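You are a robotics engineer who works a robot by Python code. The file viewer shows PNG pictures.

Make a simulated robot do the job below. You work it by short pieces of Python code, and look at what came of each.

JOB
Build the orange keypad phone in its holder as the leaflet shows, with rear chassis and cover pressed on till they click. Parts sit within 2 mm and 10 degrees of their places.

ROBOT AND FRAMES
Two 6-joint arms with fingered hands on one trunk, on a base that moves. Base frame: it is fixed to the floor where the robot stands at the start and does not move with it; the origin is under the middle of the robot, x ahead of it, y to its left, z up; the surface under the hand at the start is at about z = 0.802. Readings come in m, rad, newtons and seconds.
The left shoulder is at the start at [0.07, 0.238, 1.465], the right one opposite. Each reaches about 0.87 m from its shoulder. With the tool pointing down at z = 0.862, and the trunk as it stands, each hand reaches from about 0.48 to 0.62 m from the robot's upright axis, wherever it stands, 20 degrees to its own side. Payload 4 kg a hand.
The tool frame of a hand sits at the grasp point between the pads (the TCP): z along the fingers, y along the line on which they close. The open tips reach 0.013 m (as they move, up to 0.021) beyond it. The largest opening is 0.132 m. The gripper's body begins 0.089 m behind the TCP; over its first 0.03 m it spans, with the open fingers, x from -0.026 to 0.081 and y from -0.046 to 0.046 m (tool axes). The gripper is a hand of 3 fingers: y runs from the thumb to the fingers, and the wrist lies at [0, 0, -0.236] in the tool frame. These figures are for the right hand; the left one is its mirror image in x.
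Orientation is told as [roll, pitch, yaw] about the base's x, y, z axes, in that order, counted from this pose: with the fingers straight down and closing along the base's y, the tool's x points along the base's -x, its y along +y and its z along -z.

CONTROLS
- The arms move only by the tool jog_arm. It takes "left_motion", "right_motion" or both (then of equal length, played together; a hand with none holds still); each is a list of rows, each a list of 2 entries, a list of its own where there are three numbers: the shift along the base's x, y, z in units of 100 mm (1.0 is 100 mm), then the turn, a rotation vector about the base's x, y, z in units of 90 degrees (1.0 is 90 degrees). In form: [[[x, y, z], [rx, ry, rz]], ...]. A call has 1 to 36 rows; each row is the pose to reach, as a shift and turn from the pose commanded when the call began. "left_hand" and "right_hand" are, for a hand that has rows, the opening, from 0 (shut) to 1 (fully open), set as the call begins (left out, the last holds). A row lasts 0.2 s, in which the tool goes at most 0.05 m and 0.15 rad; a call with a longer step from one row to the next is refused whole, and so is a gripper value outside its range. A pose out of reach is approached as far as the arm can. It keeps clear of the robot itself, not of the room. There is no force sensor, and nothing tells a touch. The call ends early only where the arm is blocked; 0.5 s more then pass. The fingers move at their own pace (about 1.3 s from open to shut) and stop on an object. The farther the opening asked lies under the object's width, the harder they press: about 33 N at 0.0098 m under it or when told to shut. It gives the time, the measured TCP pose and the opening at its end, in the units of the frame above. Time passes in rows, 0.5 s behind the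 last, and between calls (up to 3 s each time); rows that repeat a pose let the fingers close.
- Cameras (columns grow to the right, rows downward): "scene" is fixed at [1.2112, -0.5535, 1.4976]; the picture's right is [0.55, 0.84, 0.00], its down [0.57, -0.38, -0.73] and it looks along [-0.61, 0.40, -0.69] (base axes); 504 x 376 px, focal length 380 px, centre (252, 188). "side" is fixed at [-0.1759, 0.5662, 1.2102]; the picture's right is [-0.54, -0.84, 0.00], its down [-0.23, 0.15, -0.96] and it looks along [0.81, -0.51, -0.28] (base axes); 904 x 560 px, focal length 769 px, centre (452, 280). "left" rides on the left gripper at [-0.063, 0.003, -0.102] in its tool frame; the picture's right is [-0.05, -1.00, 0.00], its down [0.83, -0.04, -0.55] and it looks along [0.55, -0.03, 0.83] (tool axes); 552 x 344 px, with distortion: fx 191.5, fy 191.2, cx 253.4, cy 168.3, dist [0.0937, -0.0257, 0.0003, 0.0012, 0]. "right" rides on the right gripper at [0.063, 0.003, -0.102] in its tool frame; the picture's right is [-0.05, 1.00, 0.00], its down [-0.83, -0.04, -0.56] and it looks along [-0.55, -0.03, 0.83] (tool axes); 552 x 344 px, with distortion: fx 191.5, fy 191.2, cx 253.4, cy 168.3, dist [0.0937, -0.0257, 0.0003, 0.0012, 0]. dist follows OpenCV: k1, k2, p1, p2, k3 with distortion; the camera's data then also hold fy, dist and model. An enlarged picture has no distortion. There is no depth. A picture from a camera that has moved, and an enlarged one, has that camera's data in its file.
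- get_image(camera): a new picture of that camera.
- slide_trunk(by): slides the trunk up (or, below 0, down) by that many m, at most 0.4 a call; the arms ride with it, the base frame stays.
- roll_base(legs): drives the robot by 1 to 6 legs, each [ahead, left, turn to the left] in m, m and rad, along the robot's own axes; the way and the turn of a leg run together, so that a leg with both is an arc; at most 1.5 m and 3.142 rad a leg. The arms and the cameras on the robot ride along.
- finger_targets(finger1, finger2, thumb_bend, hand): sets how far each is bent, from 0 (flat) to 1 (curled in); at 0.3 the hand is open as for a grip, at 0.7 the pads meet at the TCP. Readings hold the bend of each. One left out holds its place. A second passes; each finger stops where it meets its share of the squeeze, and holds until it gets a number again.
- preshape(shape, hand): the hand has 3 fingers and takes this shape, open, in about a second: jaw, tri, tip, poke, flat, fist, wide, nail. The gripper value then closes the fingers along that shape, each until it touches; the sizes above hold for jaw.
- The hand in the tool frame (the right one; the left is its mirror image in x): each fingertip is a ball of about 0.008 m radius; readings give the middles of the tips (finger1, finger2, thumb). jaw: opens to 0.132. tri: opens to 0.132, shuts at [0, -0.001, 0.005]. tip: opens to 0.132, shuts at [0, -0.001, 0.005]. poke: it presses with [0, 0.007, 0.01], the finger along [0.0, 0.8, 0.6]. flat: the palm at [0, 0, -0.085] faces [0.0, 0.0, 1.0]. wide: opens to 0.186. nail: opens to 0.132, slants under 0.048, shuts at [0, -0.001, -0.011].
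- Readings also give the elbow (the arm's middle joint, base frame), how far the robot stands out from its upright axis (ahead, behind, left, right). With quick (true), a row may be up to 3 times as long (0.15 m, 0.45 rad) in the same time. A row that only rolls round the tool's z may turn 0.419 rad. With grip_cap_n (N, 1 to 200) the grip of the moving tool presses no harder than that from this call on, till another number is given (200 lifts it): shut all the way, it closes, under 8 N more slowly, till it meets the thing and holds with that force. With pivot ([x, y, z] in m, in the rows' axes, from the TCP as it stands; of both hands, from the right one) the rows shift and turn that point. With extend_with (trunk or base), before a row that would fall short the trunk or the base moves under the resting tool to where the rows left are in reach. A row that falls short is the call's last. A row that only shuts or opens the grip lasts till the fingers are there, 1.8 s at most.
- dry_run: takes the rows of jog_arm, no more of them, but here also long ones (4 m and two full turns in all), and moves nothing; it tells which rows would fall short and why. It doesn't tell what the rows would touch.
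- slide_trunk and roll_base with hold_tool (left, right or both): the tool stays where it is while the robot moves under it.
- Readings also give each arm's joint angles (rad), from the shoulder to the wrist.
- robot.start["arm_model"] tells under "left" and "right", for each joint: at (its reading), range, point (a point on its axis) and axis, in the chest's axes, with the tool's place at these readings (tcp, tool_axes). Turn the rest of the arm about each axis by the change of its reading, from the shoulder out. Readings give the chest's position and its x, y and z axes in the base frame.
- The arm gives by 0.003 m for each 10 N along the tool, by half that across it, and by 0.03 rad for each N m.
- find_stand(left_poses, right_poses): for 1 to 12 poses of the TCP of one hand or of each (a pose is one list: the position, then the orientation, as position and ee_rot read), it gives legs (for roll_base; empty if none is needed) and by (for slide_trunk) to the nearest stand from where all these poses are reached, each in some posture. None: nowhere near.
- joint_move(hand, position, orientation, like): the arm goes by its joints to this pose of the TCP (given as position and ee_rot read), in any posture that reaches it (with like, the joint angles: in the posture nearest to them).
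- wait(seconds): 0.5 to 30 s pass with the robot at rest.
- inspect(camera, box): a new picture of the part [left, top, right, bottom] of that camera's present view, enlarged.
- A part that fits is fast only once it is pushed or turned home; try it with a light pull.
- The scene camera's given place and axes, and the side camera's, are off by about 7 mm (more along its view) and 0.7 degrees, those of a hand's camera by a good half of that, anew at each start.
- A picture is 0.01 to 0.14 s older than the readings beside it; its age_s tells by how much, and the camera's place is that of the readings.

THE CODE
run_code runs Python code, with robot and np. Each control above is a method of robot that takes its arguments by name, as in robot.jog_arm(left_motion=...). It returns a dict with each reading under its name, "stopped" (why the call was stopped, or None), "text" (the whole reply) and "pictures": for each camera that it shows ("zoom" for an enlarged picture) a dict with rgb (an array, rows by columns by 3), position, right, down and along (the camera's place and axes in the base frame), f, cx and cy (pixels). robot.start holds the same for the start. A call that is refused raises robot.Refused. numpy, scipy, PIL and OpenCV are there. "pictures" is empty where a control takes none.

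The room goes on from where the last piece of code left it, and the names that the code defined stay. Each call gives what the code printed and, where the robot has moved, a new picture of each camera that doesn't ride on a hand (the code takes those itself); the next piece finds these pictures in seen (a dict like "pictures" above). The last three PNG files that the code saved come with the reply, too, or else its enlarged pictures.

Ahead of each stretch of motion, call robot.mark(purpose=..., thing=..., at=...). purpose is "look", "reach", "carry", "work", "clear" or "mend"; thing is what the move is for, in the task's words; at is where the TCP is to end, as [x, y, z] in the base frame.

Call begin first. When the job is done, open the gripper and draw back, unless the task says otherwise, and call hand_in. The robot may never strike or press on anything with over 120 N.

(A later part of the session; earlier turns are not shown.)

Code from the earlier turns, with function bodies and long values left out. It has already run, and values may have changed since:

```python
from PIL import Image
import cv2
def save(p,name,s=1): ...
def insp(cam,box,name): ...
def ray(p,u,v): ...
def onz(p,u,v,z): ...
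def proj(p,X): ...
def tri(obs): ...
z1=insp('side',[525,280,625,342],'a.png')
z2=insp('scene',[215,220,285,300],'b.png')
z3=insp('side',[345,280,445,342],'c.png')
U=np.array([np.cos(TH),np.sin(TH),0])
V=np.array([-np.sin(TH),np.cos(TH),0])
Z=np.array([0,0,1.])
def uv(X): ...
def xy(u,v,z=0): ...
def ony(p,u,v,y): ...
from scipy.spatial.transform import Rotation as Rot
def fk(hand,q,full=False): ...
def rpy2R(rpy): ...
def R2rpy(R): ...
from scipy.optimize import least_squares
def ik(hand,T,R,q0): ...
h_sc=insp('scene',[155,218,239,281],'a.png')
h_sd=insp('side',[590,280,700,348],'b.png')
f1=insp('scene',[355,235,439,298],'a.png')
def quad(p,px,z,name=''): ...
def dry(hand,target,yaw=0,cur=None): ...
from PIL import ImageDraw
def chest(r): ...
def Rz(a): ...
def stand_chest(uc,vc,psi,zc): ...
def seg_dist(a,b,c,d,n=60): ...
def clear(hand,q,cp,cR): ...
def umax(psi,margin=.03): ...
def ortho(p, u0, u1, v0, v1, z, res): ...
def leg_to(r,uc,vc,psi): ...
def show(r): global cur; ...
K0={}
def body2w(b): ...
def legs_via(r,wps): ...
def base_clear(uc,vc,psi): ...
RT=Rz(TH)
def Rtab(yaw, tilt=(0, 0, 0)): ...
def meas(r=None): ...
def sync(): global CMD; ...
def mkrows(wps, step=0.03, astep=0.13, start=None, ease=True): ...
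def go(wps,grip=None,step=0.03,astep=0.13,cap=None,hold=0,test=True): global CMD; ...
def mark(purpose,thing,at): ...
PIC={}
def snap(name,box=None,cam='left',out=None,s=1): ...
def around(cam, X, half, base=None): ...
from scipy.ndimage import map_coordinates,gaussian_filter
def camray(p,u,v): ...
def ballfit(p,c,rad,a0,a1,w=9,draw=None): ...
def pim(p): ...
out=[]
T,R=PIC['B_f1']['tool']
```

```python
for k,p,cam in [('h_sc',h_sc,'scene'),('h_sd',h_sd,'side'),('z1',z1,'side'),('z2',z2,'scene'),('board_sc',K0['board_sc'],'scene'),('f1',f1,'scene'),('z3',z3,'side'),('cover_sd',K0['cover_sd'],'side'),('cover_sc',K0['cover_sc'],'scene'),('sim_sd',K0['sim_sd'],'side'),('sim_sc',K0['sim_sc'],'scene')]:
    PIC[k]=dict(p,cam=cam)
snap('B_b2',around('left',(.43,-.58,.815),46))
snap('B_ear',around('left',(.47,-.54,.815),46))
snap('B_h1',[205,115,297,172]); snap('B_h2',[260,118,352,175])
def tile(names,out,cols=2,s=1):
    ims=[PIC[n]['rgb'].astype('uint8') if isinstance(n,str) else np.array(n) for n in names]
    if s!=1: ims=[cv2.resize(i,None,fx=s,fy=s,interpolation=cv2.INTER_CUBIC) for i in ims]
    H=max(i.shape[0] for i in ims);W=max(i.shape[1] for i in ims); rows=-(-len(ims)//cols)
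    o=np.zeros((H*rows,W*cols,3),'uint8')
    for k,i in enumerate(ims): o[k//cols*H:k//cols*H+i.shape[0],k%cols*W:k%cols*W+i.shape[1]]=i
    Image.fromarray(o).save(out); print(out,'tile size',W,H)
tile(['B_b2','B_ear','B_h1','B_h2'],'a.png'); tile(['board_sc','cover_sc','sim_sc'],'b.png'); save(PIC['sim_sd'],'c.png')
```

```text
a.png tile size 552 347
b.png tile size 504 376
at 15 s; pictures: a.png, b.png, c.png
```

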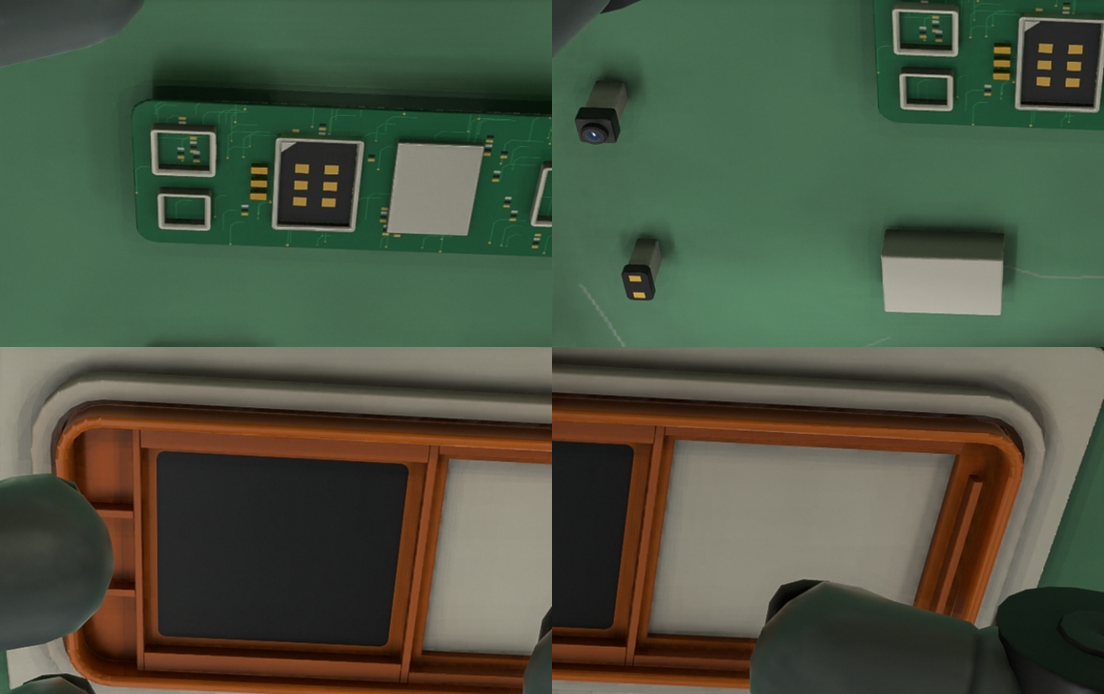

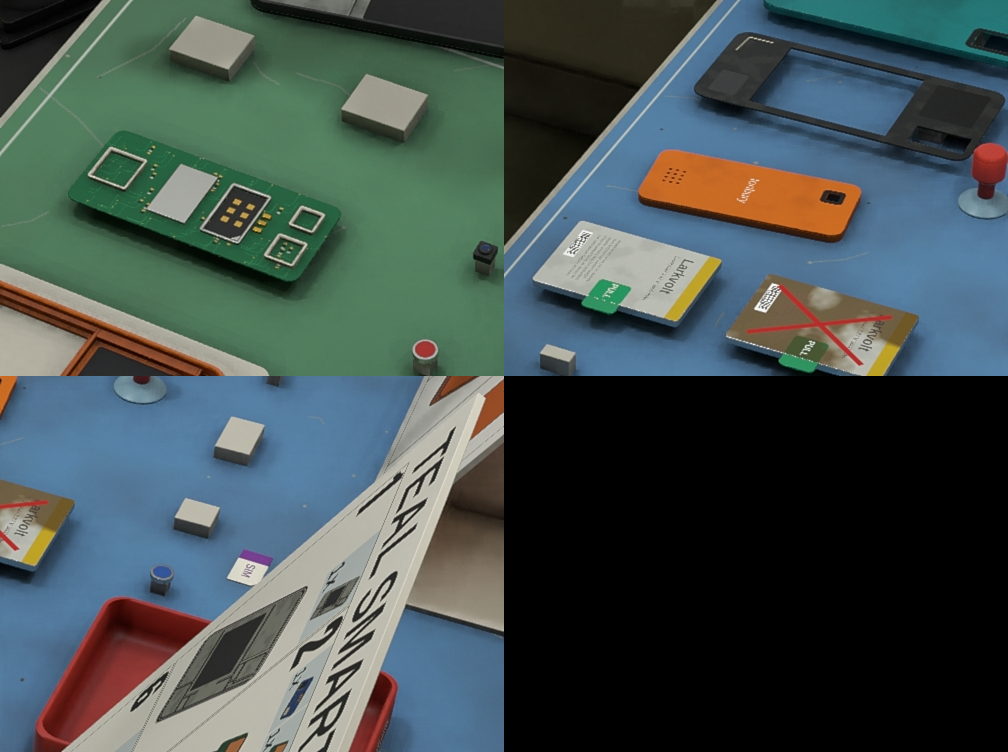

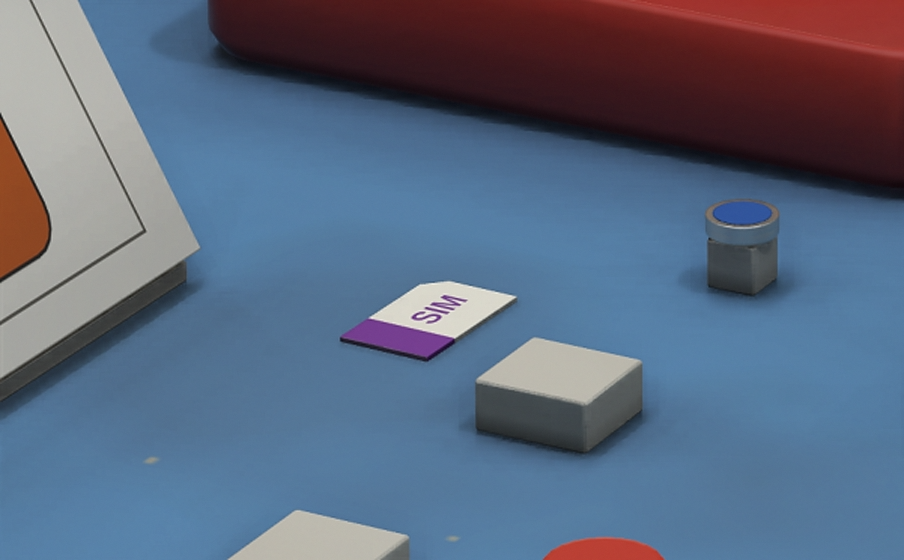

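```python
from scipy import ndimage as ndi
def blob(p,u,v,rad=14,thr=None):
    im=p['rgb'].astype(float); u0,v0=int(max(u-rad,0)),int(max(v-rad,0)); sub=im[v0:int(v+rad+1),u0:int(u+rad+1)]
    c=np.median(im[int(v)-1:int(v)+2,int(u)-1:int(u)+2].reshape(-1,3),0)
    dist=np.linalg.norm(sub-c,axis=2); t=thr or max(25,0.45*np.percentile(dist,75))
    lab,n=ndi.label(dist<t); k=lab[int(v)-v0,int(u)-u0]
    if k==0: return None
    m=ndi.binary_fill_holes(lab==k); cy,cx=ndi.center_of_mass(m)
    return u0+cx+.5,v0+cy+.5,int(m.sum())
OBS=[]
def ob(pic,name,u,v,sig=1.0,auto=0):
    if auto:
        b=blob(PIC[pic],u,v,auto)
        if b is None or np.hypot(b[0]-u,b[1]-v)>5: print('blob fail',pic,name,b); return
        u,v=b[:2]
    OBS.append((pic,name,u,v,sig))
for pic,r0,r1 in [('B_b2',[(302,168),(301,186),(300,202)],[(331,170),(330,187),(329,203)]),('A_holder',[(327,238),(327,246),(327,254)],[(338,238),(338,246),(338,254)]),
   ('board_sc',[(238,224),(244,215),(250,206)],[(225,219),(231,210),(237,202)]),('h_sd',[(204,368),(199,376),(194,384)],[(235,372),(228,380),(221,388)])]:
    for i in range(3): ob(pic,f'p0{i}',*r0[i],0.7,10); ob(pic,f'p1{i}',*r1[i],0.7,10)
for pic,px in [('B_b2',(436,189)),('A_holder',(384,248)),('board_sc',(181,194)),('h_sd',(345,390))]: ob(pic,'shield',*px,1.5,75)
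for pic,px in [('A_holder',(115,200)),('board_sc',(425,350)),('z1',(338,273)),('z2',(280,110))]: ob(pic,'vib',*px,.7,32)
for pic,px in [('A_holder',(79,98)),('z2',(234,219))]: ob(pic,'spk',*px,.7,20)
for pic,a,b in [('B_ear',(83,279),(87,295)),('z1',(119,453),(106,466))]: ob(pic,'e0',*a,.7,12); ob(pic,'e1',*b,.7,12)
for pic,px in [('sim_sd',(742,213)),('sim_sc',(162,197))]: ob(pic,'bluevib',*px,.7,35)
for pic,px in [('z3',(357,257)),('f1',(215,113))]: ob(pic,'key',*px,1,40)
for pic,px in [('B_h1',(282,201)),('A_holder',(308,107)),('h_sc',(301,199))]: pass
# key-hole corners (top edge of the floor), block corners
for n,l in {'k_tn':[('B_h2',125,93),('A_holder',368,83),('h_sc',217,207)],'k_bn':[('B_h2',402,107),('A_holder',471,85),('h_sc',121,169)]}.items():
    for pic,u,v in l: ob(pic,n,u,v,2.5)
for n,l in {'blk_a':[('B_ear',330,257),('board_sc',341,107)],'blk_b':[('B_ear',333,311),('board_sc',369,73)],'blk_c':[('B_ear',451,260),('board_sc',341,107)]}.items(): pass
TIPOBS=[('B_sd',2,561.9,270.0),('B_sd',1,294.4,257.7),('B_sd',0,320.5,235.7),('B_f1',0,244.1,115.5),('B_f1',1,254.7,265.0),('B_f2',2,225.7,197.1)]
def camR(p): 
    M=np.stack([p['right'],p['down'],p['along']],1); u_,s_,v_=np.linalg.svd(M); return u_@v_
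DEL={c:np.zeros(6) for c in ('left','right','side','scene')}
def corr(p,d=None,e=None):
    d=DEL[p['cam']] if d is None else d
    M=camR(p); pos=p['position']+M@d[:3]; M=M@Rot.from_rotvec(d[3:]).as_matrix()
    if e is not None:
        Re=Rot.from_rotvec(e[3:]).as_matrix(); T=p['tool'][0]; pos=T+Re@(pos-T)+e[:3]; M=Re@M
    q=dict(p); q.update(position=pos,right=M[:,0],down=M[:,1],along=M[:,2]); return q
def posekey(p): return tuple(np.round(p['tool'][0],4))
def BA(verbose=True):
    global FEAT,PE
    names=sorted({o[1] for o in OBS}); names=[n for n in names if len({(PIC[o[0]]['cam'],posekey(PIC[o[0]]) if PIC[o[0]]['cam']=='left' else 0) for o in OBS if o[1]==n})>1]
    obs=[o for o in OBS if o[1] in names]
    poses=sorted({posekey(PIC[o[0]]) for o in obs if PIC[o[0]]['cam']=='left'}|{posekey(PIC[o[0]]) for o in TIPOBS})
    tk=sorted({(posekey(PIC[o[0]]),o[1]) for o in TIPOBS})
    X0=np.array([tri([(corr(PIC[o[0]]),o[2],o[3]) for o in obs if o[1]==n])[0] for n in names]); cams=['left','side','scene']
    def un(x):
        i=18; D={c:x[6*k:6*k+6] for k,c in enumerate(cams)}
        E={k:x[i+6*j:i+6*j+6] for j,k in enumerate(poses)}; i+=6*len(poses)
        TE={k:x[i+3*j:i+3*j+3] for j,k in enumerate(tk)}; i+=3*len(tk)
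        return D,E,TE,dict(zip(names,X0+x[i:].reshape(-1,3)))
    def f(x):
        D,E,TE,F=un(x); cc={}; res=[]
        def C(n):
            if n not in cc: p=PIC[n]; cc[n]=corr(p,D[p['cam']],E[posekey(p)] if p['cam']=='left' else None)
            return cc[n]
        for pic,n,u,v,s in obs: res+=list((proj(C(pic),F[n])[0]-[u,v])/s)
        for pic,k,u,v in TIPOBS:
            p=PIC[pic]; T,R=p['tool']; e=E[posekey(p)]; X=T+e[:3]+Rot.from_rotvec(e[3:]).as_matrix()@R@(p['tips'][k]+TE[(posekey(p),k)])
            res+=list((proj(C(pic),X)[0]-[u,v])/2)
        for c in cams: res+=list(D[c]/np.r_[[.003 if c=='left' else .007]*3,[.005 if c=='left' else .01]*3])
        for k in poses: res+=list(E[k]/np.r_[[.0005]*3,[.002]*3])
        for k in tk: res+=list(TE[k]/.0005)
        return np.array(res)
    x0=np.zeros(18+6*len(poses)+3*len(tk)+3*len(names)); x0[:18]=np.concatenate([DEL[c] for c in cams])
    s=least_squares(f,x0,x_scale=1e-3,loss='soft_l1',f_scale=2,max_nfev=30); D,E,TE,FEAT=un(s.x); DEL.update(D); PE=E
    sd_=np.sqrt(np.diag(np.linalg.inv(s.jac.T@s.jac)))
    if verbose:
        for k,c in enumerate(cams): print(c,np.round(D[c][:3]*1000,2),np.round(np.degrees(D[c][3:]),3),'+-',np.round(sd_[6*k:6*k+3]*1000,2))
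        for k in poses: print('pose',uv(k),np.round(E[k][:3]*1000,2),np.round(np.degrees(E[k][3:]),2))
        print('tips',{k[1]:np.round(v*1000,2) for k,v in TE.items()})
        r=s.fun[:2*len(obs)].reshape(-1,2); print('rms',r.std(),'worst',[(obs[i][:2],np.round(r[i],1)) for i in np.argsort(-np.linalg.norm(r,axis=1))[:4]])
        for n in names: print(n,np.round(uv(FEAT[n])*1000,1),end='; ')
BA()
```

```text
left [-1.32  0.71 -2.42] [-0.115 -0.451  0.109] +- [0.5  0.47 0.87]
side [ 4.62 -2.68  0.18] [0.343 0.045 0.116] +- [4.84 5.25 4.76]
scene [-3.18 -0.22 -2.75] [ 0.104 -0.062  0.519] +- [3.66 4.42 2.72]
pose [ 0.4271 -0.6988  0.8748] [-0.15 -0.09 -0.08] [-0.04 -0.02  0.01]
pose [ 0.3503 -1.0061  1.0576] [0.16 0.13 0.06] [ 0.07 -0.01 -0.07]
tips {0: array([ 0.49, -0.04, -0.33]), 1: array([-0.73,  0.36,  0.41]), 2: array([ 0.2 , -0.32,  0.03])}
rms 0.34336552718679186 worst [(('A_holder', 'p12'), array([-0.6, -1.8])), (('A_holder', 'p01'), array([0.5, 0.8])), (('B_b2', 'p02'), array([ 1. , -0.2])), (('h_sc', 'k_tn'), array([-0.9,  0.4]))]
bluevib [ 577.  -269.3  814.4]; e0 [ 525.4 -492.4  813.2]; e1 [ 525.4 -485.3  813.2]; k_bn [ 361.3 -690.4  812.8]; k_tn [ 404.8 -691.4  815. ]; key [ 807.6 -495.6  806.9]; p00 [ 428.  -577.   811.3]; p01 [ 428.  -571.9  811.3]; p02 [ 427.9 -566.8  811.3]; p10 [ 421.7 -577.   811.2]; p11 [ 421.7 -571.9  811.3]; p12 [ 421.8 -566.6  811.3]; shield [ 399.7 -573.4  812.4]; spk [ 531.9 -668.4  810.2]; vib [ 524.6 -603.8  813.5];
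at 15 s; pictures: none, as the robot has not moved
```

```python
def C(n):
    p=PIC[n]; return corr(p,None,PE.get(posekey(p)) if p['cam']=='left' else None)
def orth(n,uc,vc,z,hw,hh,res=0.0001,grid=5,lab=True):
    # picture: right = +u, up = +v ; centre uc,vc ; half sizes in m
    p=C(n) if isinstance(n,str) else n
    us=np.arange(-hw,hw,res)+uc+res/2; vs=vc+hh-np.arange(0,2*hh,res)-res/2
    UU,VV=np.meshgrid(us,vs); X=(UU[...,None]*U+VV[...,None]*V+z*Z).reshape(-1,3)
    px=proj(p,X).reshape(UU.shape+(2,)).astype(np.float32)
    im=cv2.remap(p['rgb'].astype('uint8'),px[...,0]-.5,px[...,1]-.5,cv2.INTER_CUBIC)
    im=Image.fromarray((255*(im/255.)**.75).astype('uint8')); d=ImageDraw.Draw(im)
    if grid:
        for u in range(int(np.ceil((uc-hw)*1000)),int((uc+hw)*1000)+1):
            x=(u/1000-uc+hw)/res; d.line([x,0,x,10 if u%grid==0 else 4],fill='yellow')
            if u%(grid*2 if res>0.00012 else grid)==0: d.text((x-9,11),str(u),fill='yellow')
        for v in range(int(np.ceil((vc-hh)*1000)),int((vc+hh)*1000)+1):
            y=(vc+hh-v/1000)/res; d.line([0,y,10 if v%grid==0 else 4,y],fill='yellow')
            if v%(grid*2 if res>0.00012 else grid)==0: d.text((11,y-5),str(v),fill='yellow')
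    im.info['map']=(uc-hw,vc+hh,res); return im
def tab(X): return np.round(uv(X)*1000,2)
def T3(*o): 
    X,e=tri([(C(n),u,v) for n,u,v in o]); return tab(X),np.round(np.array(e)*1000,2)
def P3(n,u,v,z): return tab(onz(C(n),u,v,z))
snap('S_top',around('side',(.445,-.673,.817),26),cam='side',out='a.png')
snap('S_bot',around('side',(.385,-.673,.817),26),cam='side',out='b.png')
save(PIC['B_h1'],'c.png',2)
```

```text
at 15 s; pictures: a.png, b.png, c.png
```

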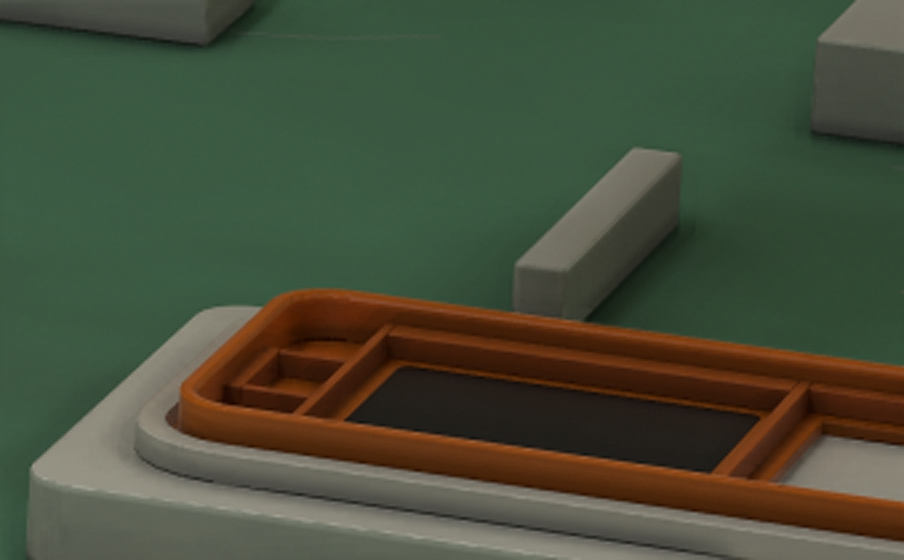

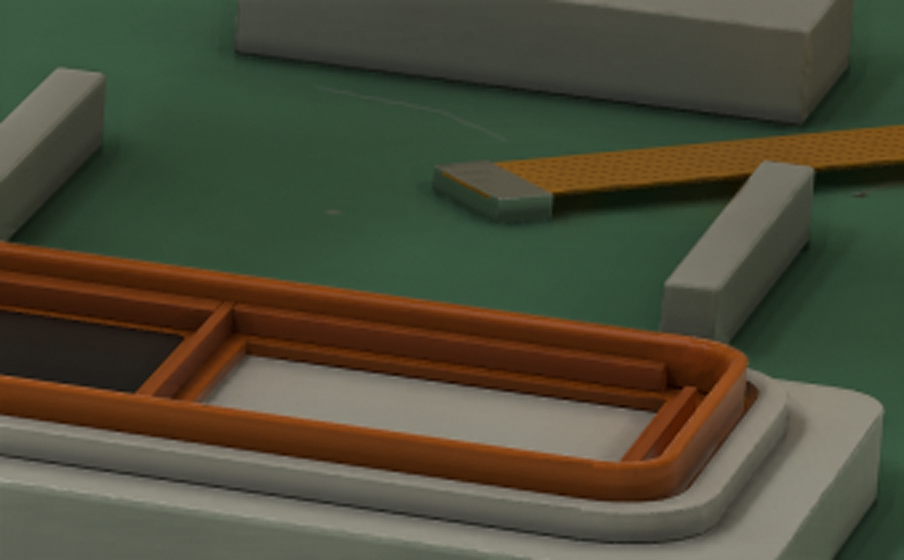

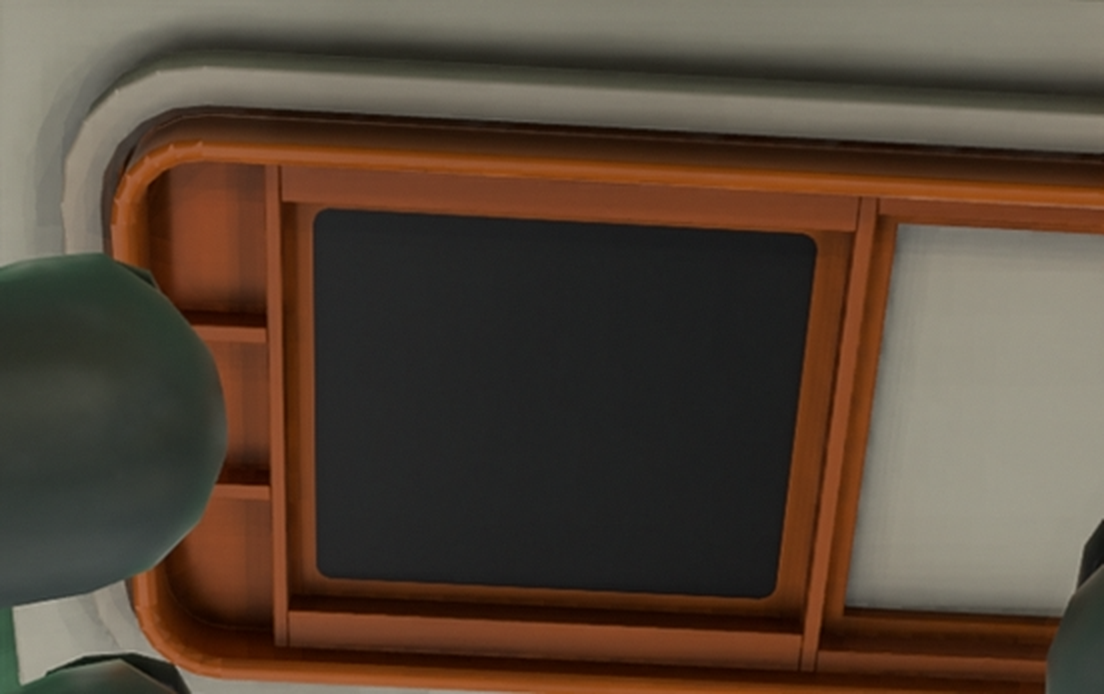

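```python
print('rib corner top',T3(('B_h1',141,100.5),('S_top',388,333)))
print('rib corner bot',T3(('B_h1',428,116),('S_top',796,392)))
print('window top',T3(('B_h1',157,103.5),('S_top',400,365)))
print('window bot',T3(('B_h1',409,117),('S_top',763,413)))
print('ear rib',T3(('B_h1',133,171),('S_top',343,365)))
a=orth('B_h1',.44,-.673,.8175,.04,.028,.0001); a.save('a.png')
a=orth('B_h2',.385,-.673,.8175,.04,.028,.0001); a.save('b.png')
tile([orth('h_sc',.415,-.673,.8175,.062,.03,.00012),orth('A_holder',.415,-.673,.8175,.062,.03,.00012)],'c.png',1)
```

```text
rib corner top (array([ 452.32, -691.76,  816.51]), array([0.12, 0.12]))
rib corner bot (array([ 408.35, -691.34,  816.2 ]), array([0.16, 0.16]))
window top (array([ 450.31, -690.11,  813.61]), array([0.21, 0.21]))
window bot (array([ 411.15, -689.96,  813.84]), array([0.06, 0.06]))
ear rib (array([ 453.92, -679.62,  816.06]), array([0.12, 0.12]))
c.png tile size 1034 500
at 15 s; pictures: a.png, b.png, c.png
```

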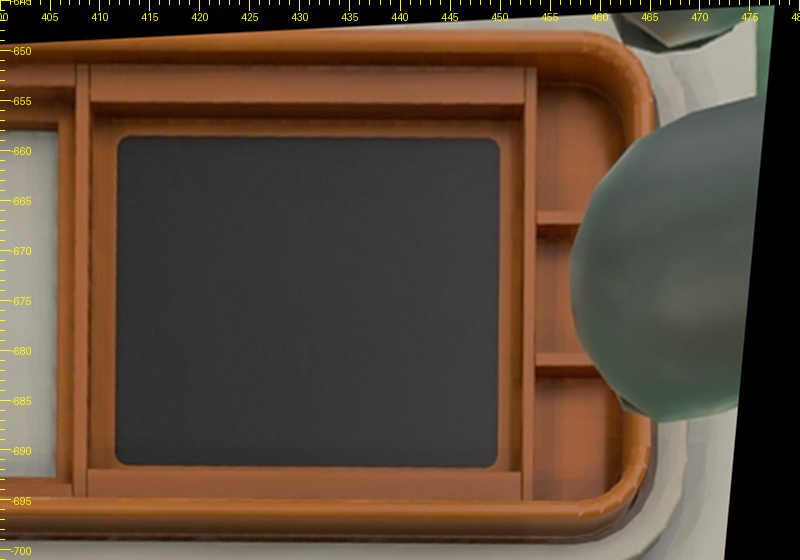

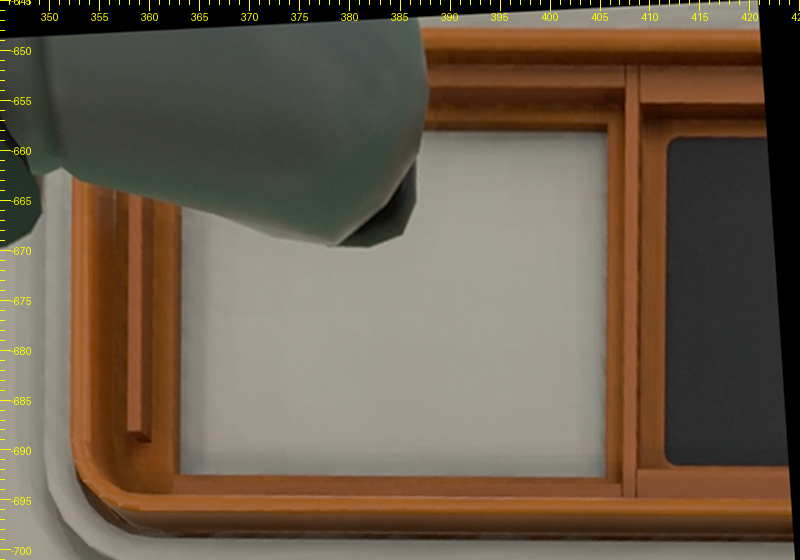

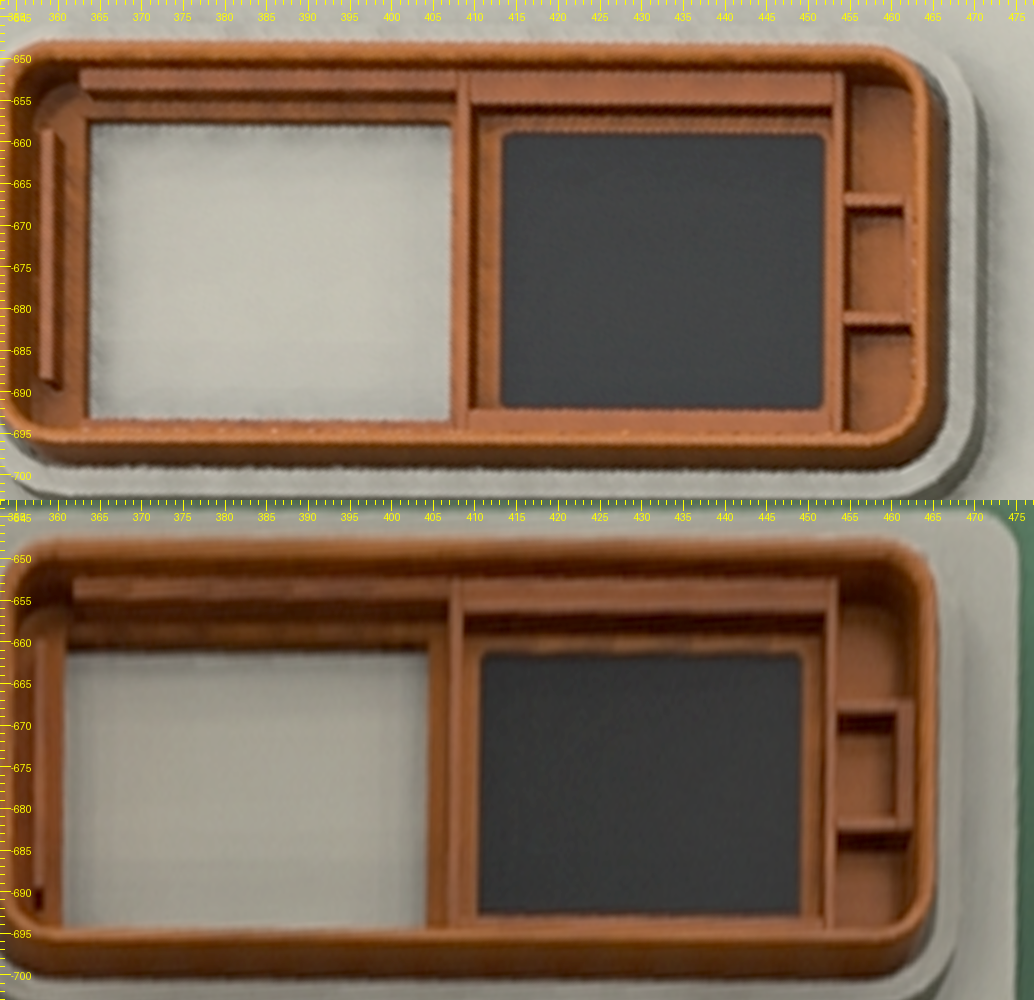

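```python
mark('reach','earpiece',(.5254,-.489,.821))
r=robot.preshape(shape='tip',hand='left'); show(r)
r=go([((.49,-.56,.865),Rtab(-90)),((.5254,-.491,.845),Rtab(-90))],grip=0.14,step=0.03)
snap('C_full',out='a.png',s=2)
snap('C_ear',around('left',(.5254,-.489,.822),60),out='b.png')
snap('C_sd',around('side',(.5254,-.489,.835),50),cam='side',out='c.png')
```

```text
t 16.0 stopped None | base uv [ 0.1385 -0.4579] psi -90.02 chest [ 0.1391 -0.4591  1.4635]
 L uv [ 0.4271 -0.6991  0.8746] rpy [  0.       0.1146 -89.9011] w 0.1298 q [-0.546, 0.23, 0.0, 1.997, 0.199, -1.442, 1.667]
 tips [[-0.0118, 0.0709, 0.0061], [0.012, 0.0704, 0.0057], [0.0006, -0.0738, 0.0041]] [0.32, 0.32, 0.32] tip
t 18.5 stopped None | base uv [ 0.1385 -0.4579] psi -90.02 chest [ 0.1396 -0.4585  1.4635]
 L uv [ 0.5251 -0.4902  0.8459] rpy [ -0.1146   0.1146 -89.9011] w 0.016 q [-1.161, 0.675, 0.0, 1.929, 0.387, -0.723, 1.908]
 tips [[-0.0124, 0.011, 0.003], [0.0117, 0.0106, 0.0027], [-0.0001, -0.0124, 0.0021]] [0.69, 0.69, 0.66] tip
 cmd-meas mm [ 0.2873 -0.8367 -0.9   ] rows 9
at 18 s; pictures: scene, side, a.png, b.png, c.png
```

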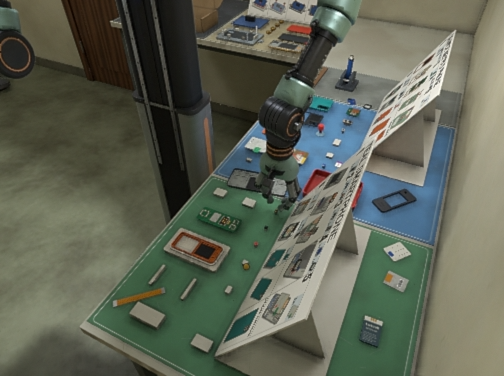

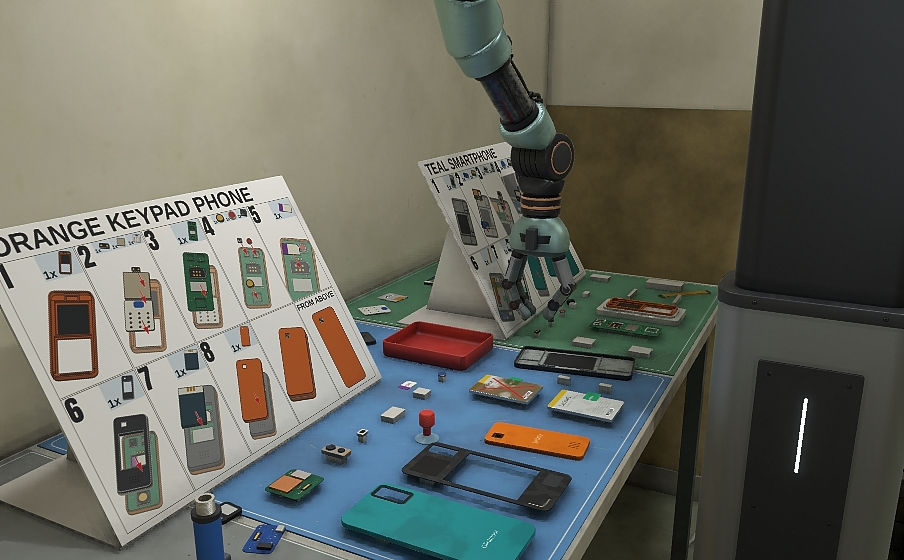

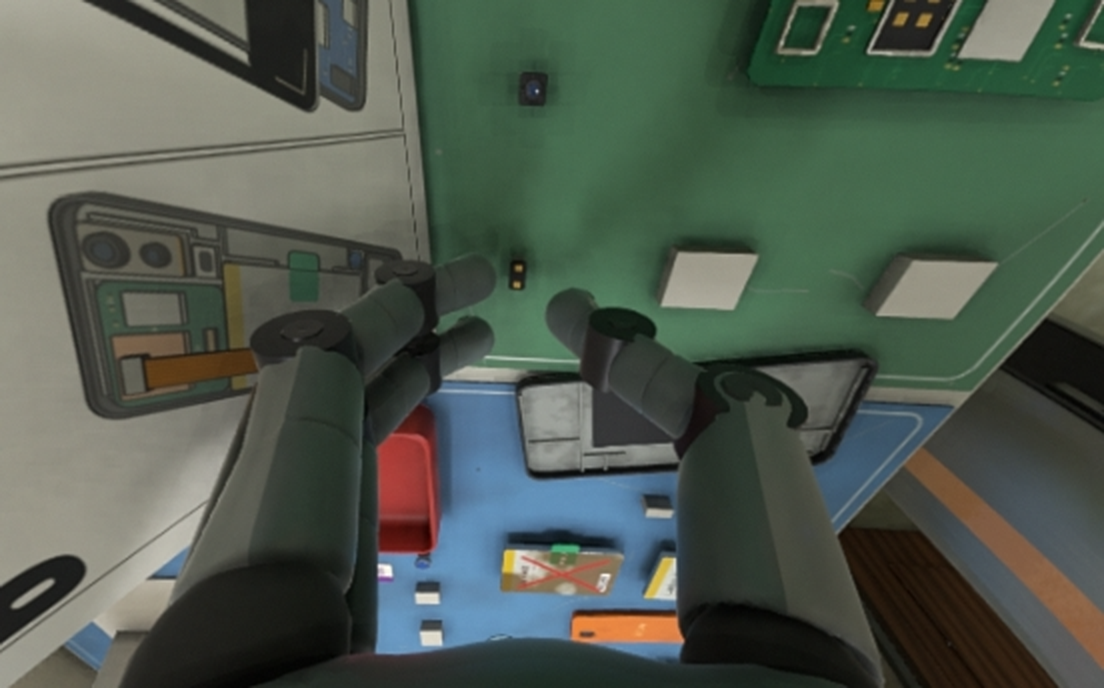

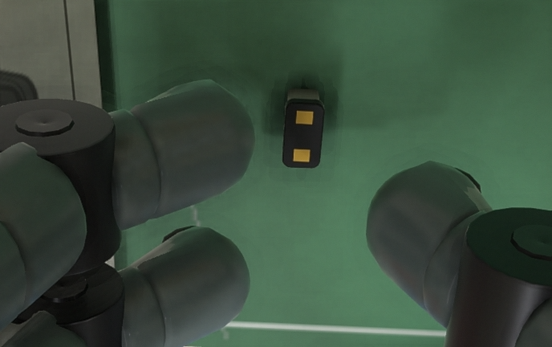

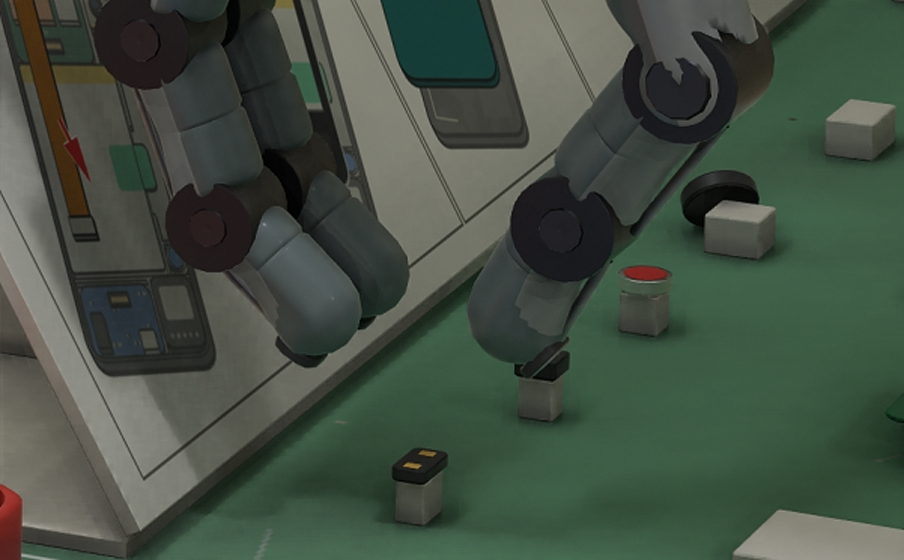

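```python
out=[];BF={}
for nm,balls in {'C_sd':[((515,315),47,110,200),((318,310),43,-40,80),((367,275),43,-30,60)],'C_ear':[((202,131),52,-80,60),((200,277),49,-70,60),((422,228),55,150,250)]}.items():
    p=PIC[nm]; im=pim(p); d=ImageDraw.Draw(im)
    for k,b in zip((2,1,0) if nm=='C_sd' else (0,1,2),balls):
        x,e=ballfit(p,*b,draw=d,w=7); print(nm,k,x,e,'dist for r=8mm',0.008/np.sin(x[2])); BF[nm,k]=x
    im.save('a.png' if nm=='C_sd' else 'b.png')
T,R=meas()
for k in range(3):
    X,e=tri([(C(n),*BF[n,k][:2]) for n in ('C_sd','C_ear')]); print(k,np.round(R.T@(X-T)*1000,2),np.round(np.array(e)*1000,2),'read',cur['left_fingertips'][k],'radius',np.sin(BF['C_ear',k][2])*np.linalg.norm(X-C('C_ear')['position']),np.sin(BF['C_sd',k][2])*np.linalg.norm(X-C('C_sd')['position']))
print(P3('C_ear',*blob(PIC['C_ear'],304,117,14)[:2],.8132),P3('C_ear',*blob(PIC['C_ear'],301,155,14)[:2],.8132))
print(cur['text'][:330])
```

```text
C_sd 2 [524.141  309.8083   0.0081] 1.088146623109508 dist for r=8mm 0.9921202470432641
C_sd 1 [315.1984 309.6666   0.0066] 0.6976811120550044 dist for r=8mm 1.2133353359288268
C_sd 0 [363.4494 272.2635   0.0066] 0.7926319757918004 dist for r=8mm 1.2187195997782243
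C_ear 0 [199.9327 139.0443   0.0602] 1.325859805956635 dist for r=8mm 0.13292394286338835
C_ear 1 [197.0718 281.0755   0.0589] 0.5631573976073383 dist for r=8mm 0.13584327321168532
C_ear 2 [428.5798 227.2749   0.069 ] 0.38624537522815466 dist for r=8mm 0.11603336849318308
0 [-11.96  15.2    5.26] [1.31 1.31] read [-0.0124, 0.011, 0.003] radius 0.007359872394534789 0.007937637389980823
1 [11.21 15.37  5.25] [0.96 0.96] read [0.0117, 0.0106, 0.0027] radius 0.007883410522357295 0.007837424795387567
2 [ -0.85 -17.67   3.72] [0.84 0.84] read [-0.0001, -0.0124, 0.0021] radius 0.008805807382755207 0.009580493007443049
[ 523.83 -494.35  813.2 ] [ 523.89 -487.36  813.2 ]
time: 18.5
left_position: [0.7015, -0.1546, 0.8459]
left_ee_rot: [-0.002, 0.002, -1.035]
left_width: 0.016
left_shape: tip
left_bend: [0.69, 0.69, 0.66]
left_fingertips: [[-0.0124, 0.011, 0.003], [0.0117, 0.0106, 0.0027], [-0.0001, -0.0124, 0.0021]]
left_joint angles: [-1.161, 0.675, 0.0, 1.929, 0.387, -0.723, 1.908]
left_elbow:
at 18 s; pictures: a.png, b.png
```

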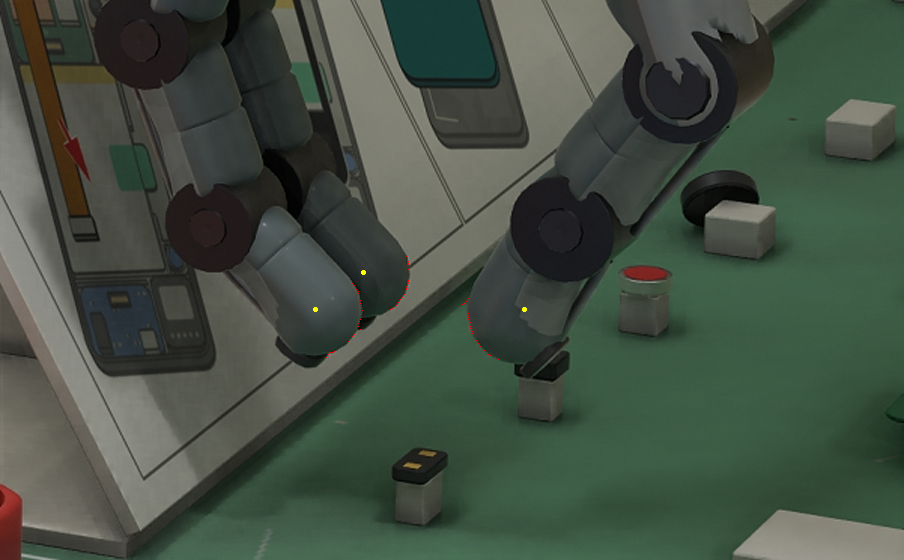

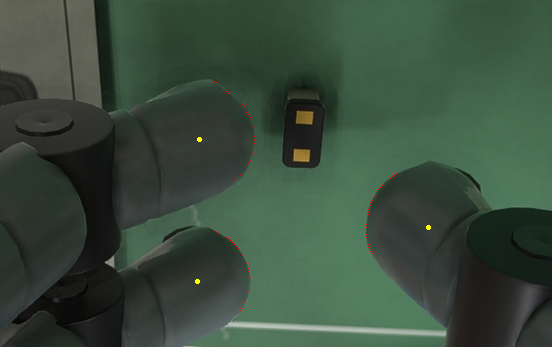

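```python
g=robot.get_image(camera='left'); print(g.keys())
CAMT=np.array([-0.063,0.003,-0.102])
for n in ('A_holder','A_full','B_full','B_h1','C_full','C_ear'):
    p=PIC[n]; T,R=p['tool']; print(n,np.round(R.T@(p['position']-T)*1000,2),np.round(R.T@p['along'],4),np.round(R.T@p['right'],4),p['age_s'])
print(g['pictures']['left']['position'],PIC['C_ear']['position'])
d=robot.dry_run(left_motion=[[[0,0,-0.01],[0,0,0]]]); print(d['text'])
T,R=meas(); print([np.round(R.T@(np.array(x)-T)*1000,1) for x in d['left fingertips at the last pose, as now bent (base frame)']])
```

```text
dict_keys(['stopped', 'text', 'taken', 'pictures'])
A_holder [ -62.66    4.22 -102.23] [ 0.5535 -0.0275  0.8324] [-0.0527 -0.9986  0.002 ] 0.11
A_full [ -64.5     3.8  -102.33] [ 0.5535 -0.0288  0.8324] [-0.0517 -0.9986 -0.0001] 0.107
B_full [ -62.94    3.7  -103.23] [ 0.5543 -0.0282  0.8319] [-0.0521 -0.9986  0.0008] 0.126
B_h1 [ -62.94    3.7  -103.23] [ 0.5543 -0.0282  0.8319] [-0.0521 -0.9986  0.0008] 0.126
C_full [ -63.7     3.61 -102.34] [ 0.5541 -0.027   0.8321] [-0.0514 -0.9987  0.0017] 0.131
C_ear [ -63.7     3.61 -102.34] [ 0.5541 -0.027   0.8321] [-0.0514 -0.9987  0.0017] 0.131
[ 0.7374 -0.2076  0.9481] [ 0.7374 -0.2076  0.9481]
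every row is in reach
left fingertips at the last pose, as now bent (base frame): [[0.718, -0.159, 0.842], [0.705, -0.138, 0.842], [0.692, -0.16, 0.843]]
[array([-12.2,  11.9,   3.9]), array([12.5, 11.5,  3.9]), array([  0.2, -10.9,   2.9])]
at 18 s; pictures: scene, side
```

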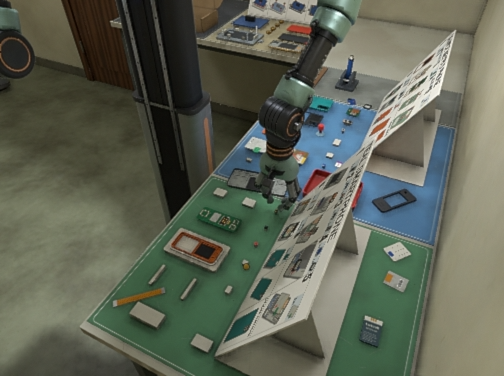

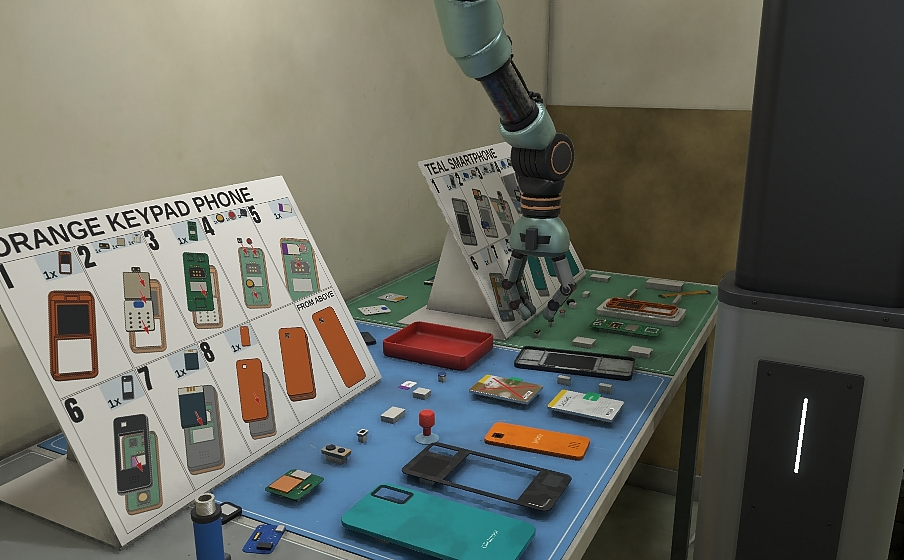

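```python
snap('C_ear2',around('left',(.5254,-.489,.822),60),out='a.png')
snap('C_sc',around('scene',(.5254,-.489,.83),30),cam='scene',out='b.png',s=2)
print(PIC['C_ear2']['position'],PIC['C_ear2']['age_s'])
```

```text
[ 0.7374 -0.2076  0.9481] 0.131
at 18 s; pictures: a.png, b.png
```

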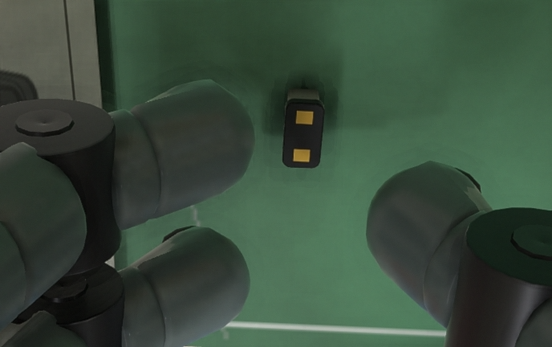

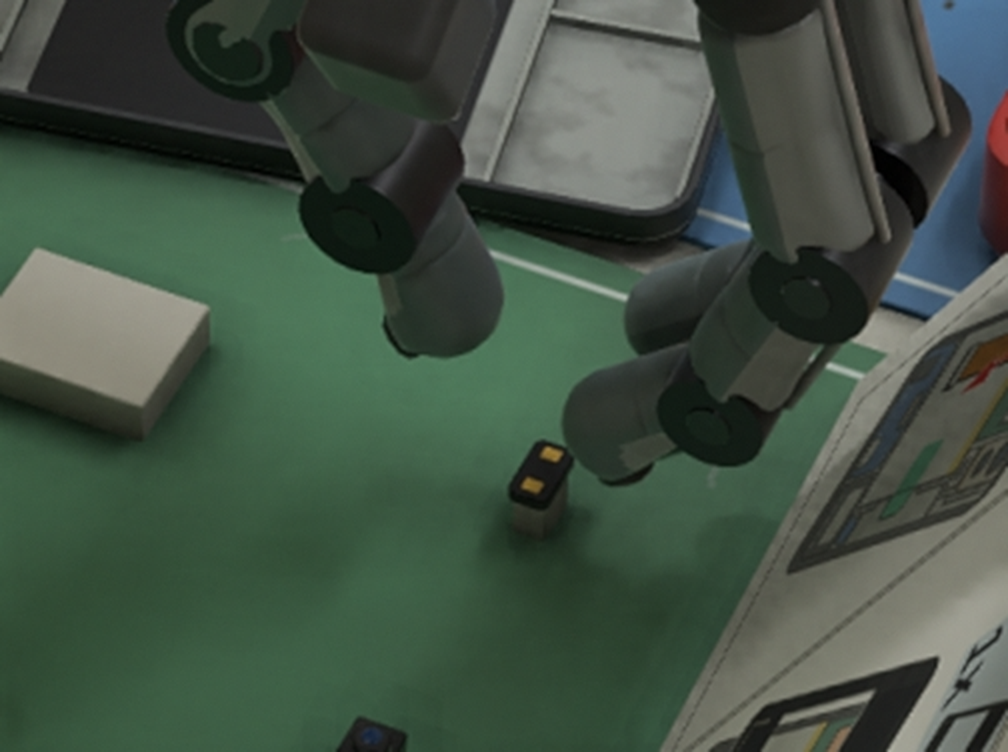

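```python
snap('C_brd',[370,0,500,81]); snap('C_cam',[220,15,312,72]); snap('C_blk',[315,110,515,180])
tile(['C_brd','C_cam','C_blk','B_ear'],'a.png')
snap('S_blk',around('side',(.40,-.49,.81),60),cam='side',out='b.png')
```

```text
a.png tile size 552 347
at 18 s; pictures: a.png, b.png
```

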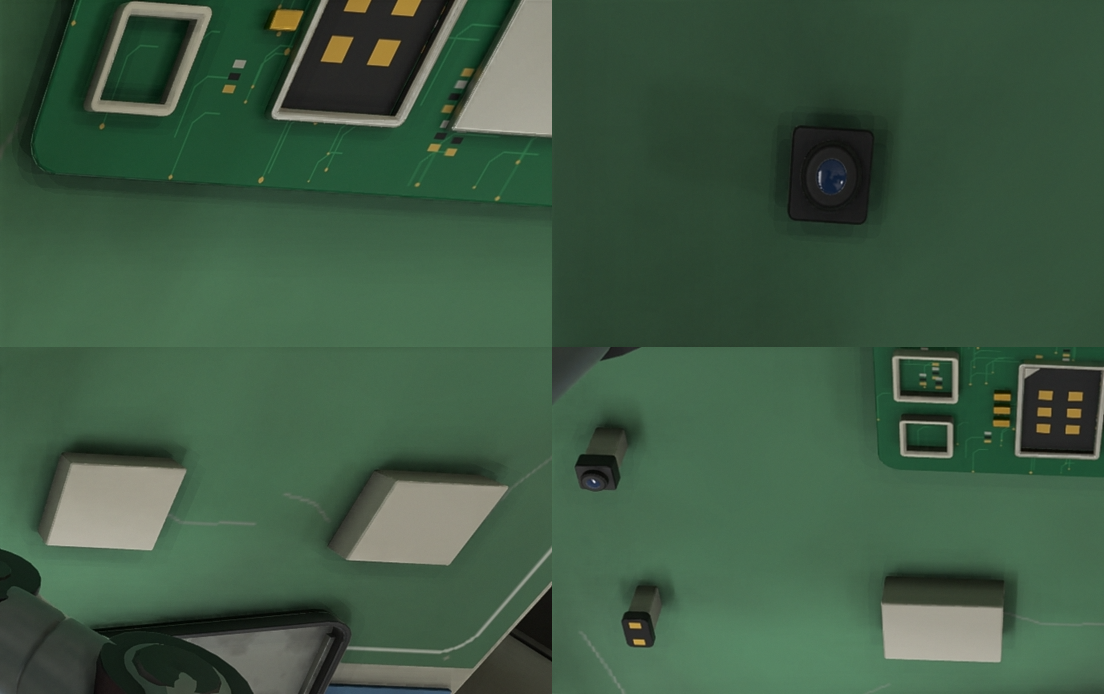

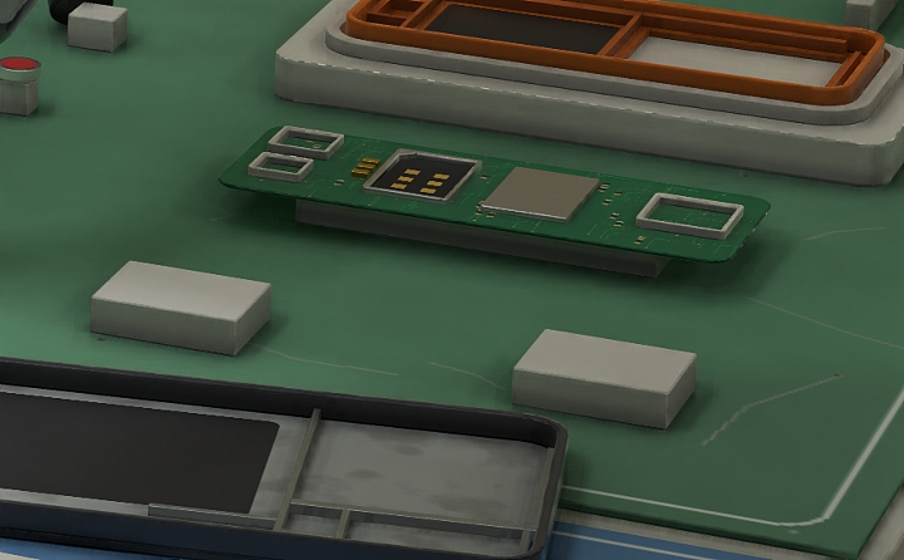

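```python
ob('C_brd','p02',337,49,.7,25); ob('C_brd','p12',383,53,.7,25)
ob('C_ear','e0',304,117,.7,14); ob('C_ear','e1',301,155,.7,14)
ob('C_sc','e0',266,243,.7,10); ob('C_sc','e1',276,227,.7,10)
for pic,u,v in [('C_cam',280,176),('B_ear',43,134),('z1',236,349),('board_sc',485,248),('A_holder',131,272)]: ob(pic,'lens',u,v,1.5)
# block tops: corners (+u,-v),(-u,-v),(-u,+v),(+u,+v)
for pic,c in {'C_blk':[(72,114),(186,122),(153,203),(47,198)],'B_ear':[(330,258),(451,261),(449,315),(333,311)],'S_blk':[(131,261),(271,284),(235,322),(91,298)],'board_sc':[(402,131),(341,107),(369,73),(428,96)]}.items():
    for i,(u,v) in enumerate(c): ob(pic,f'ba{i}',u,v,1.5)
for pic,c in {'C_blk':[(396,132),(508,140),(451,217),(346,212)],'S_blk':[(546,330),(696,353),(668,392),(513,369)],'board_sc':[(228,70),(169,49),(196,15),(255,36)]}.items():
    for i,(u,v) in enumerate(c): ob(pic,f'bb{i}',u,v,1.5)
for n,a,b in [('r0',(141,100.5),(388,333)),('r1',(428,116),(796,392)),('w0',(157,103.5),(400,365)),('w1',(409,117),(763,413))]:
    ob('B_h1',n,*a,1.2); ob('S_top',n,*b,3)
OBS[:]=[o for o in OBS if not o[1].startswith('k_')]
for pic,k,u,v in TIPOBS: ob(pic,f'Bball{k}',u,v,2.5)
for (pic,k),x in BF.items(): ob(pic,f'Cball{k}',x[0],x[1],3)
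for k,(c,a0,a1,rad) in {2:((222,150),-50,110,29),0:((309,210),120,250,28),1:((341,154),130,230,27)}.items():
    x,e=ballfit(PIC['C_sc'],c,rad,a0,a1,w=5); print(k,x,e); ob('C_sc',f'Cball{k}',x[0],x[1],2)
TIPOBS=[]
BA()
for s,n in (('B','B_h1'),('C','C_ear')):
    T,R=PIC[n]['tool']; print('\n',s,[np.round(R.T@(FEAT[f'{s}ball{k}']-T)*1000,1) for k in range(3)])
```

```text
2 [220.2739 147.5884   0.0099] 0.4968375313756521
0 [308.825  211.5886   0.0087] 1.0538298185657382
1 [339.8034 159.0394   0.0086] 2.23449955650197
left [-1.15  1.32 -0.09] [-0.047 -0.293  0.14 ] +- [2.72 2.73 2.64]
side [6.31 0.76 5.01] [ 0.372  0.06  -0.039] +- [4.01 4.48 4.  ]
scene [-2.15  0.52  3.29] [ 0.089 -0.203  0.618] +- [3.62 3.89 3.25]
pose [ 0.5251 -0.4902  0.8459] [0.11 0.5  0.21] [0.   0.05 0.  ]
pose [ 0.4271 -0.6988  0.8748] [-0.25 -0.79 -0.25] [-0.08 -0.04  0.04]
pose [ 0.3503 -1.0061  1.0576] [0.15 0.22 0.06] [ 0.09 -0.03 -0.09]
tips {}
rms 0.3877868749912841 worst [(('A_holder', 'p12'), array([-0.7, -2. ])), (('board_sc', 'ba2'), array([-1.7,  0.3])), (('A_holder', 'lens'), array([-0.4,  1.6])), (('B_ear', 'ba0'), array([ 0.2, -1.3]))]
Bball0 [ 453.7 -708.9  883.8]; Bball1 [ 453.9 -686.1  883.9]; Bball2 [ 397.  -697.4  885.1]; Cball0 [ 539.  -500.4  839.1]; Cball1 [ 539.1 -477.3  839.2]; Cball2 [ 506.3 -489.1  840.6]; ba0 [ 463.3 -500.3  808.4]; ba1 [ 433.9 -499.7  808.4]; ba2 [ 434.  -476.   808.3]; ba3 [ 463.5 -476.3  808.2]; bb0 [ 378.8 -499.6  808. ]; bb1 [ 349.5 -499.2  808.5]; bb2 [ 349.4 -476.   808.6]; bb3 [ 379.  -475.9  808.1]; bluevib [ 574.8 -270.1  811.9]; e0 [ 523.4 -492.1  811.3]; e1 [ 523.5 -485.1  811.3]; key [ 804.5 -495.4  804.4]; lens [ 523.  -548.6  813.1]; p00 [ 426.5 -576.6  809.6]; p01 [ 426.6 -571.5  809.7]; p02 [ 426.5 -566.3  809.6]; p10 [ 420.3 -576.5  809.6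]; p11 [ 420.3 -571.4  809.6]; p12 [ 420.4 -566.3  809.7]; r0 [ 451.  -690.9  815. ]; r1 [ 407.3 -690.5  814.7]; shield [ 398.4 -572.9  810.8]; spk [ 530.2 -667.7  808.6]; vib [ 522.8 -603.3  811.7]; w0 [ 448.9 -689.3  812.1]; w1 [ 409.9 -689.2  812.4]; 
 B [array([-10.1,  26.6,  -9.1]), array([12.6, 26.8, -9.2]), array([  1.5, -30.1, -10.2])]

 C [array([-10.3,  13.9,   6.8]), array([12.8, 14.1,  6.7]), array([  1. , -18.8,   5.3])]
at 18 s; pictures: none, as the robot has not moved
```

```python
def cpos(): return RT.T@CMD[0]
def rel(du=0,dv=0,dz=0): return cpos()+np.array([du,dv,dz])/1000
print(cpos())
r=go([(rel(-1.3,0.6,-18),None,0.012),(rel(-1.3,0.6,-25.6),None,0.005)])
snap('D_ear',around('left',(.5254,-.489,.815),46),out='a.png',s=2)
snap('D_sd',around('side',(.5254,-.489,.815),35),cam='side',out='b.png')
```

```text
[ 0.5254 -0.491   0.845 ]
t 19.6 stopped None | base uv [ 0.1385 -0.4579] psi -90.02 chest [ 0.1392 -0.4579  1.4642]
 L uv [ 0.5254 -0.4901  0.8206] rpy [ -0.1146   0.1146 -89.9011] w 0.0192 q [-1.084, 0.585, 0.0, 1.831, 0.405, -0.717, 1.787]
 tips [[-0.0114, 0.0163, 0.0044], [0.0126, 0.0166, 0.0054], [-0.0005, -0.0178, 0.0036]] [0.65, 0.65, 0.64] tip
 cmd-meas mm [-1.2867 -0.3071 -1.2   ] rows 4
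at 20 s; pictures: scene, side, a.png, b.png
```

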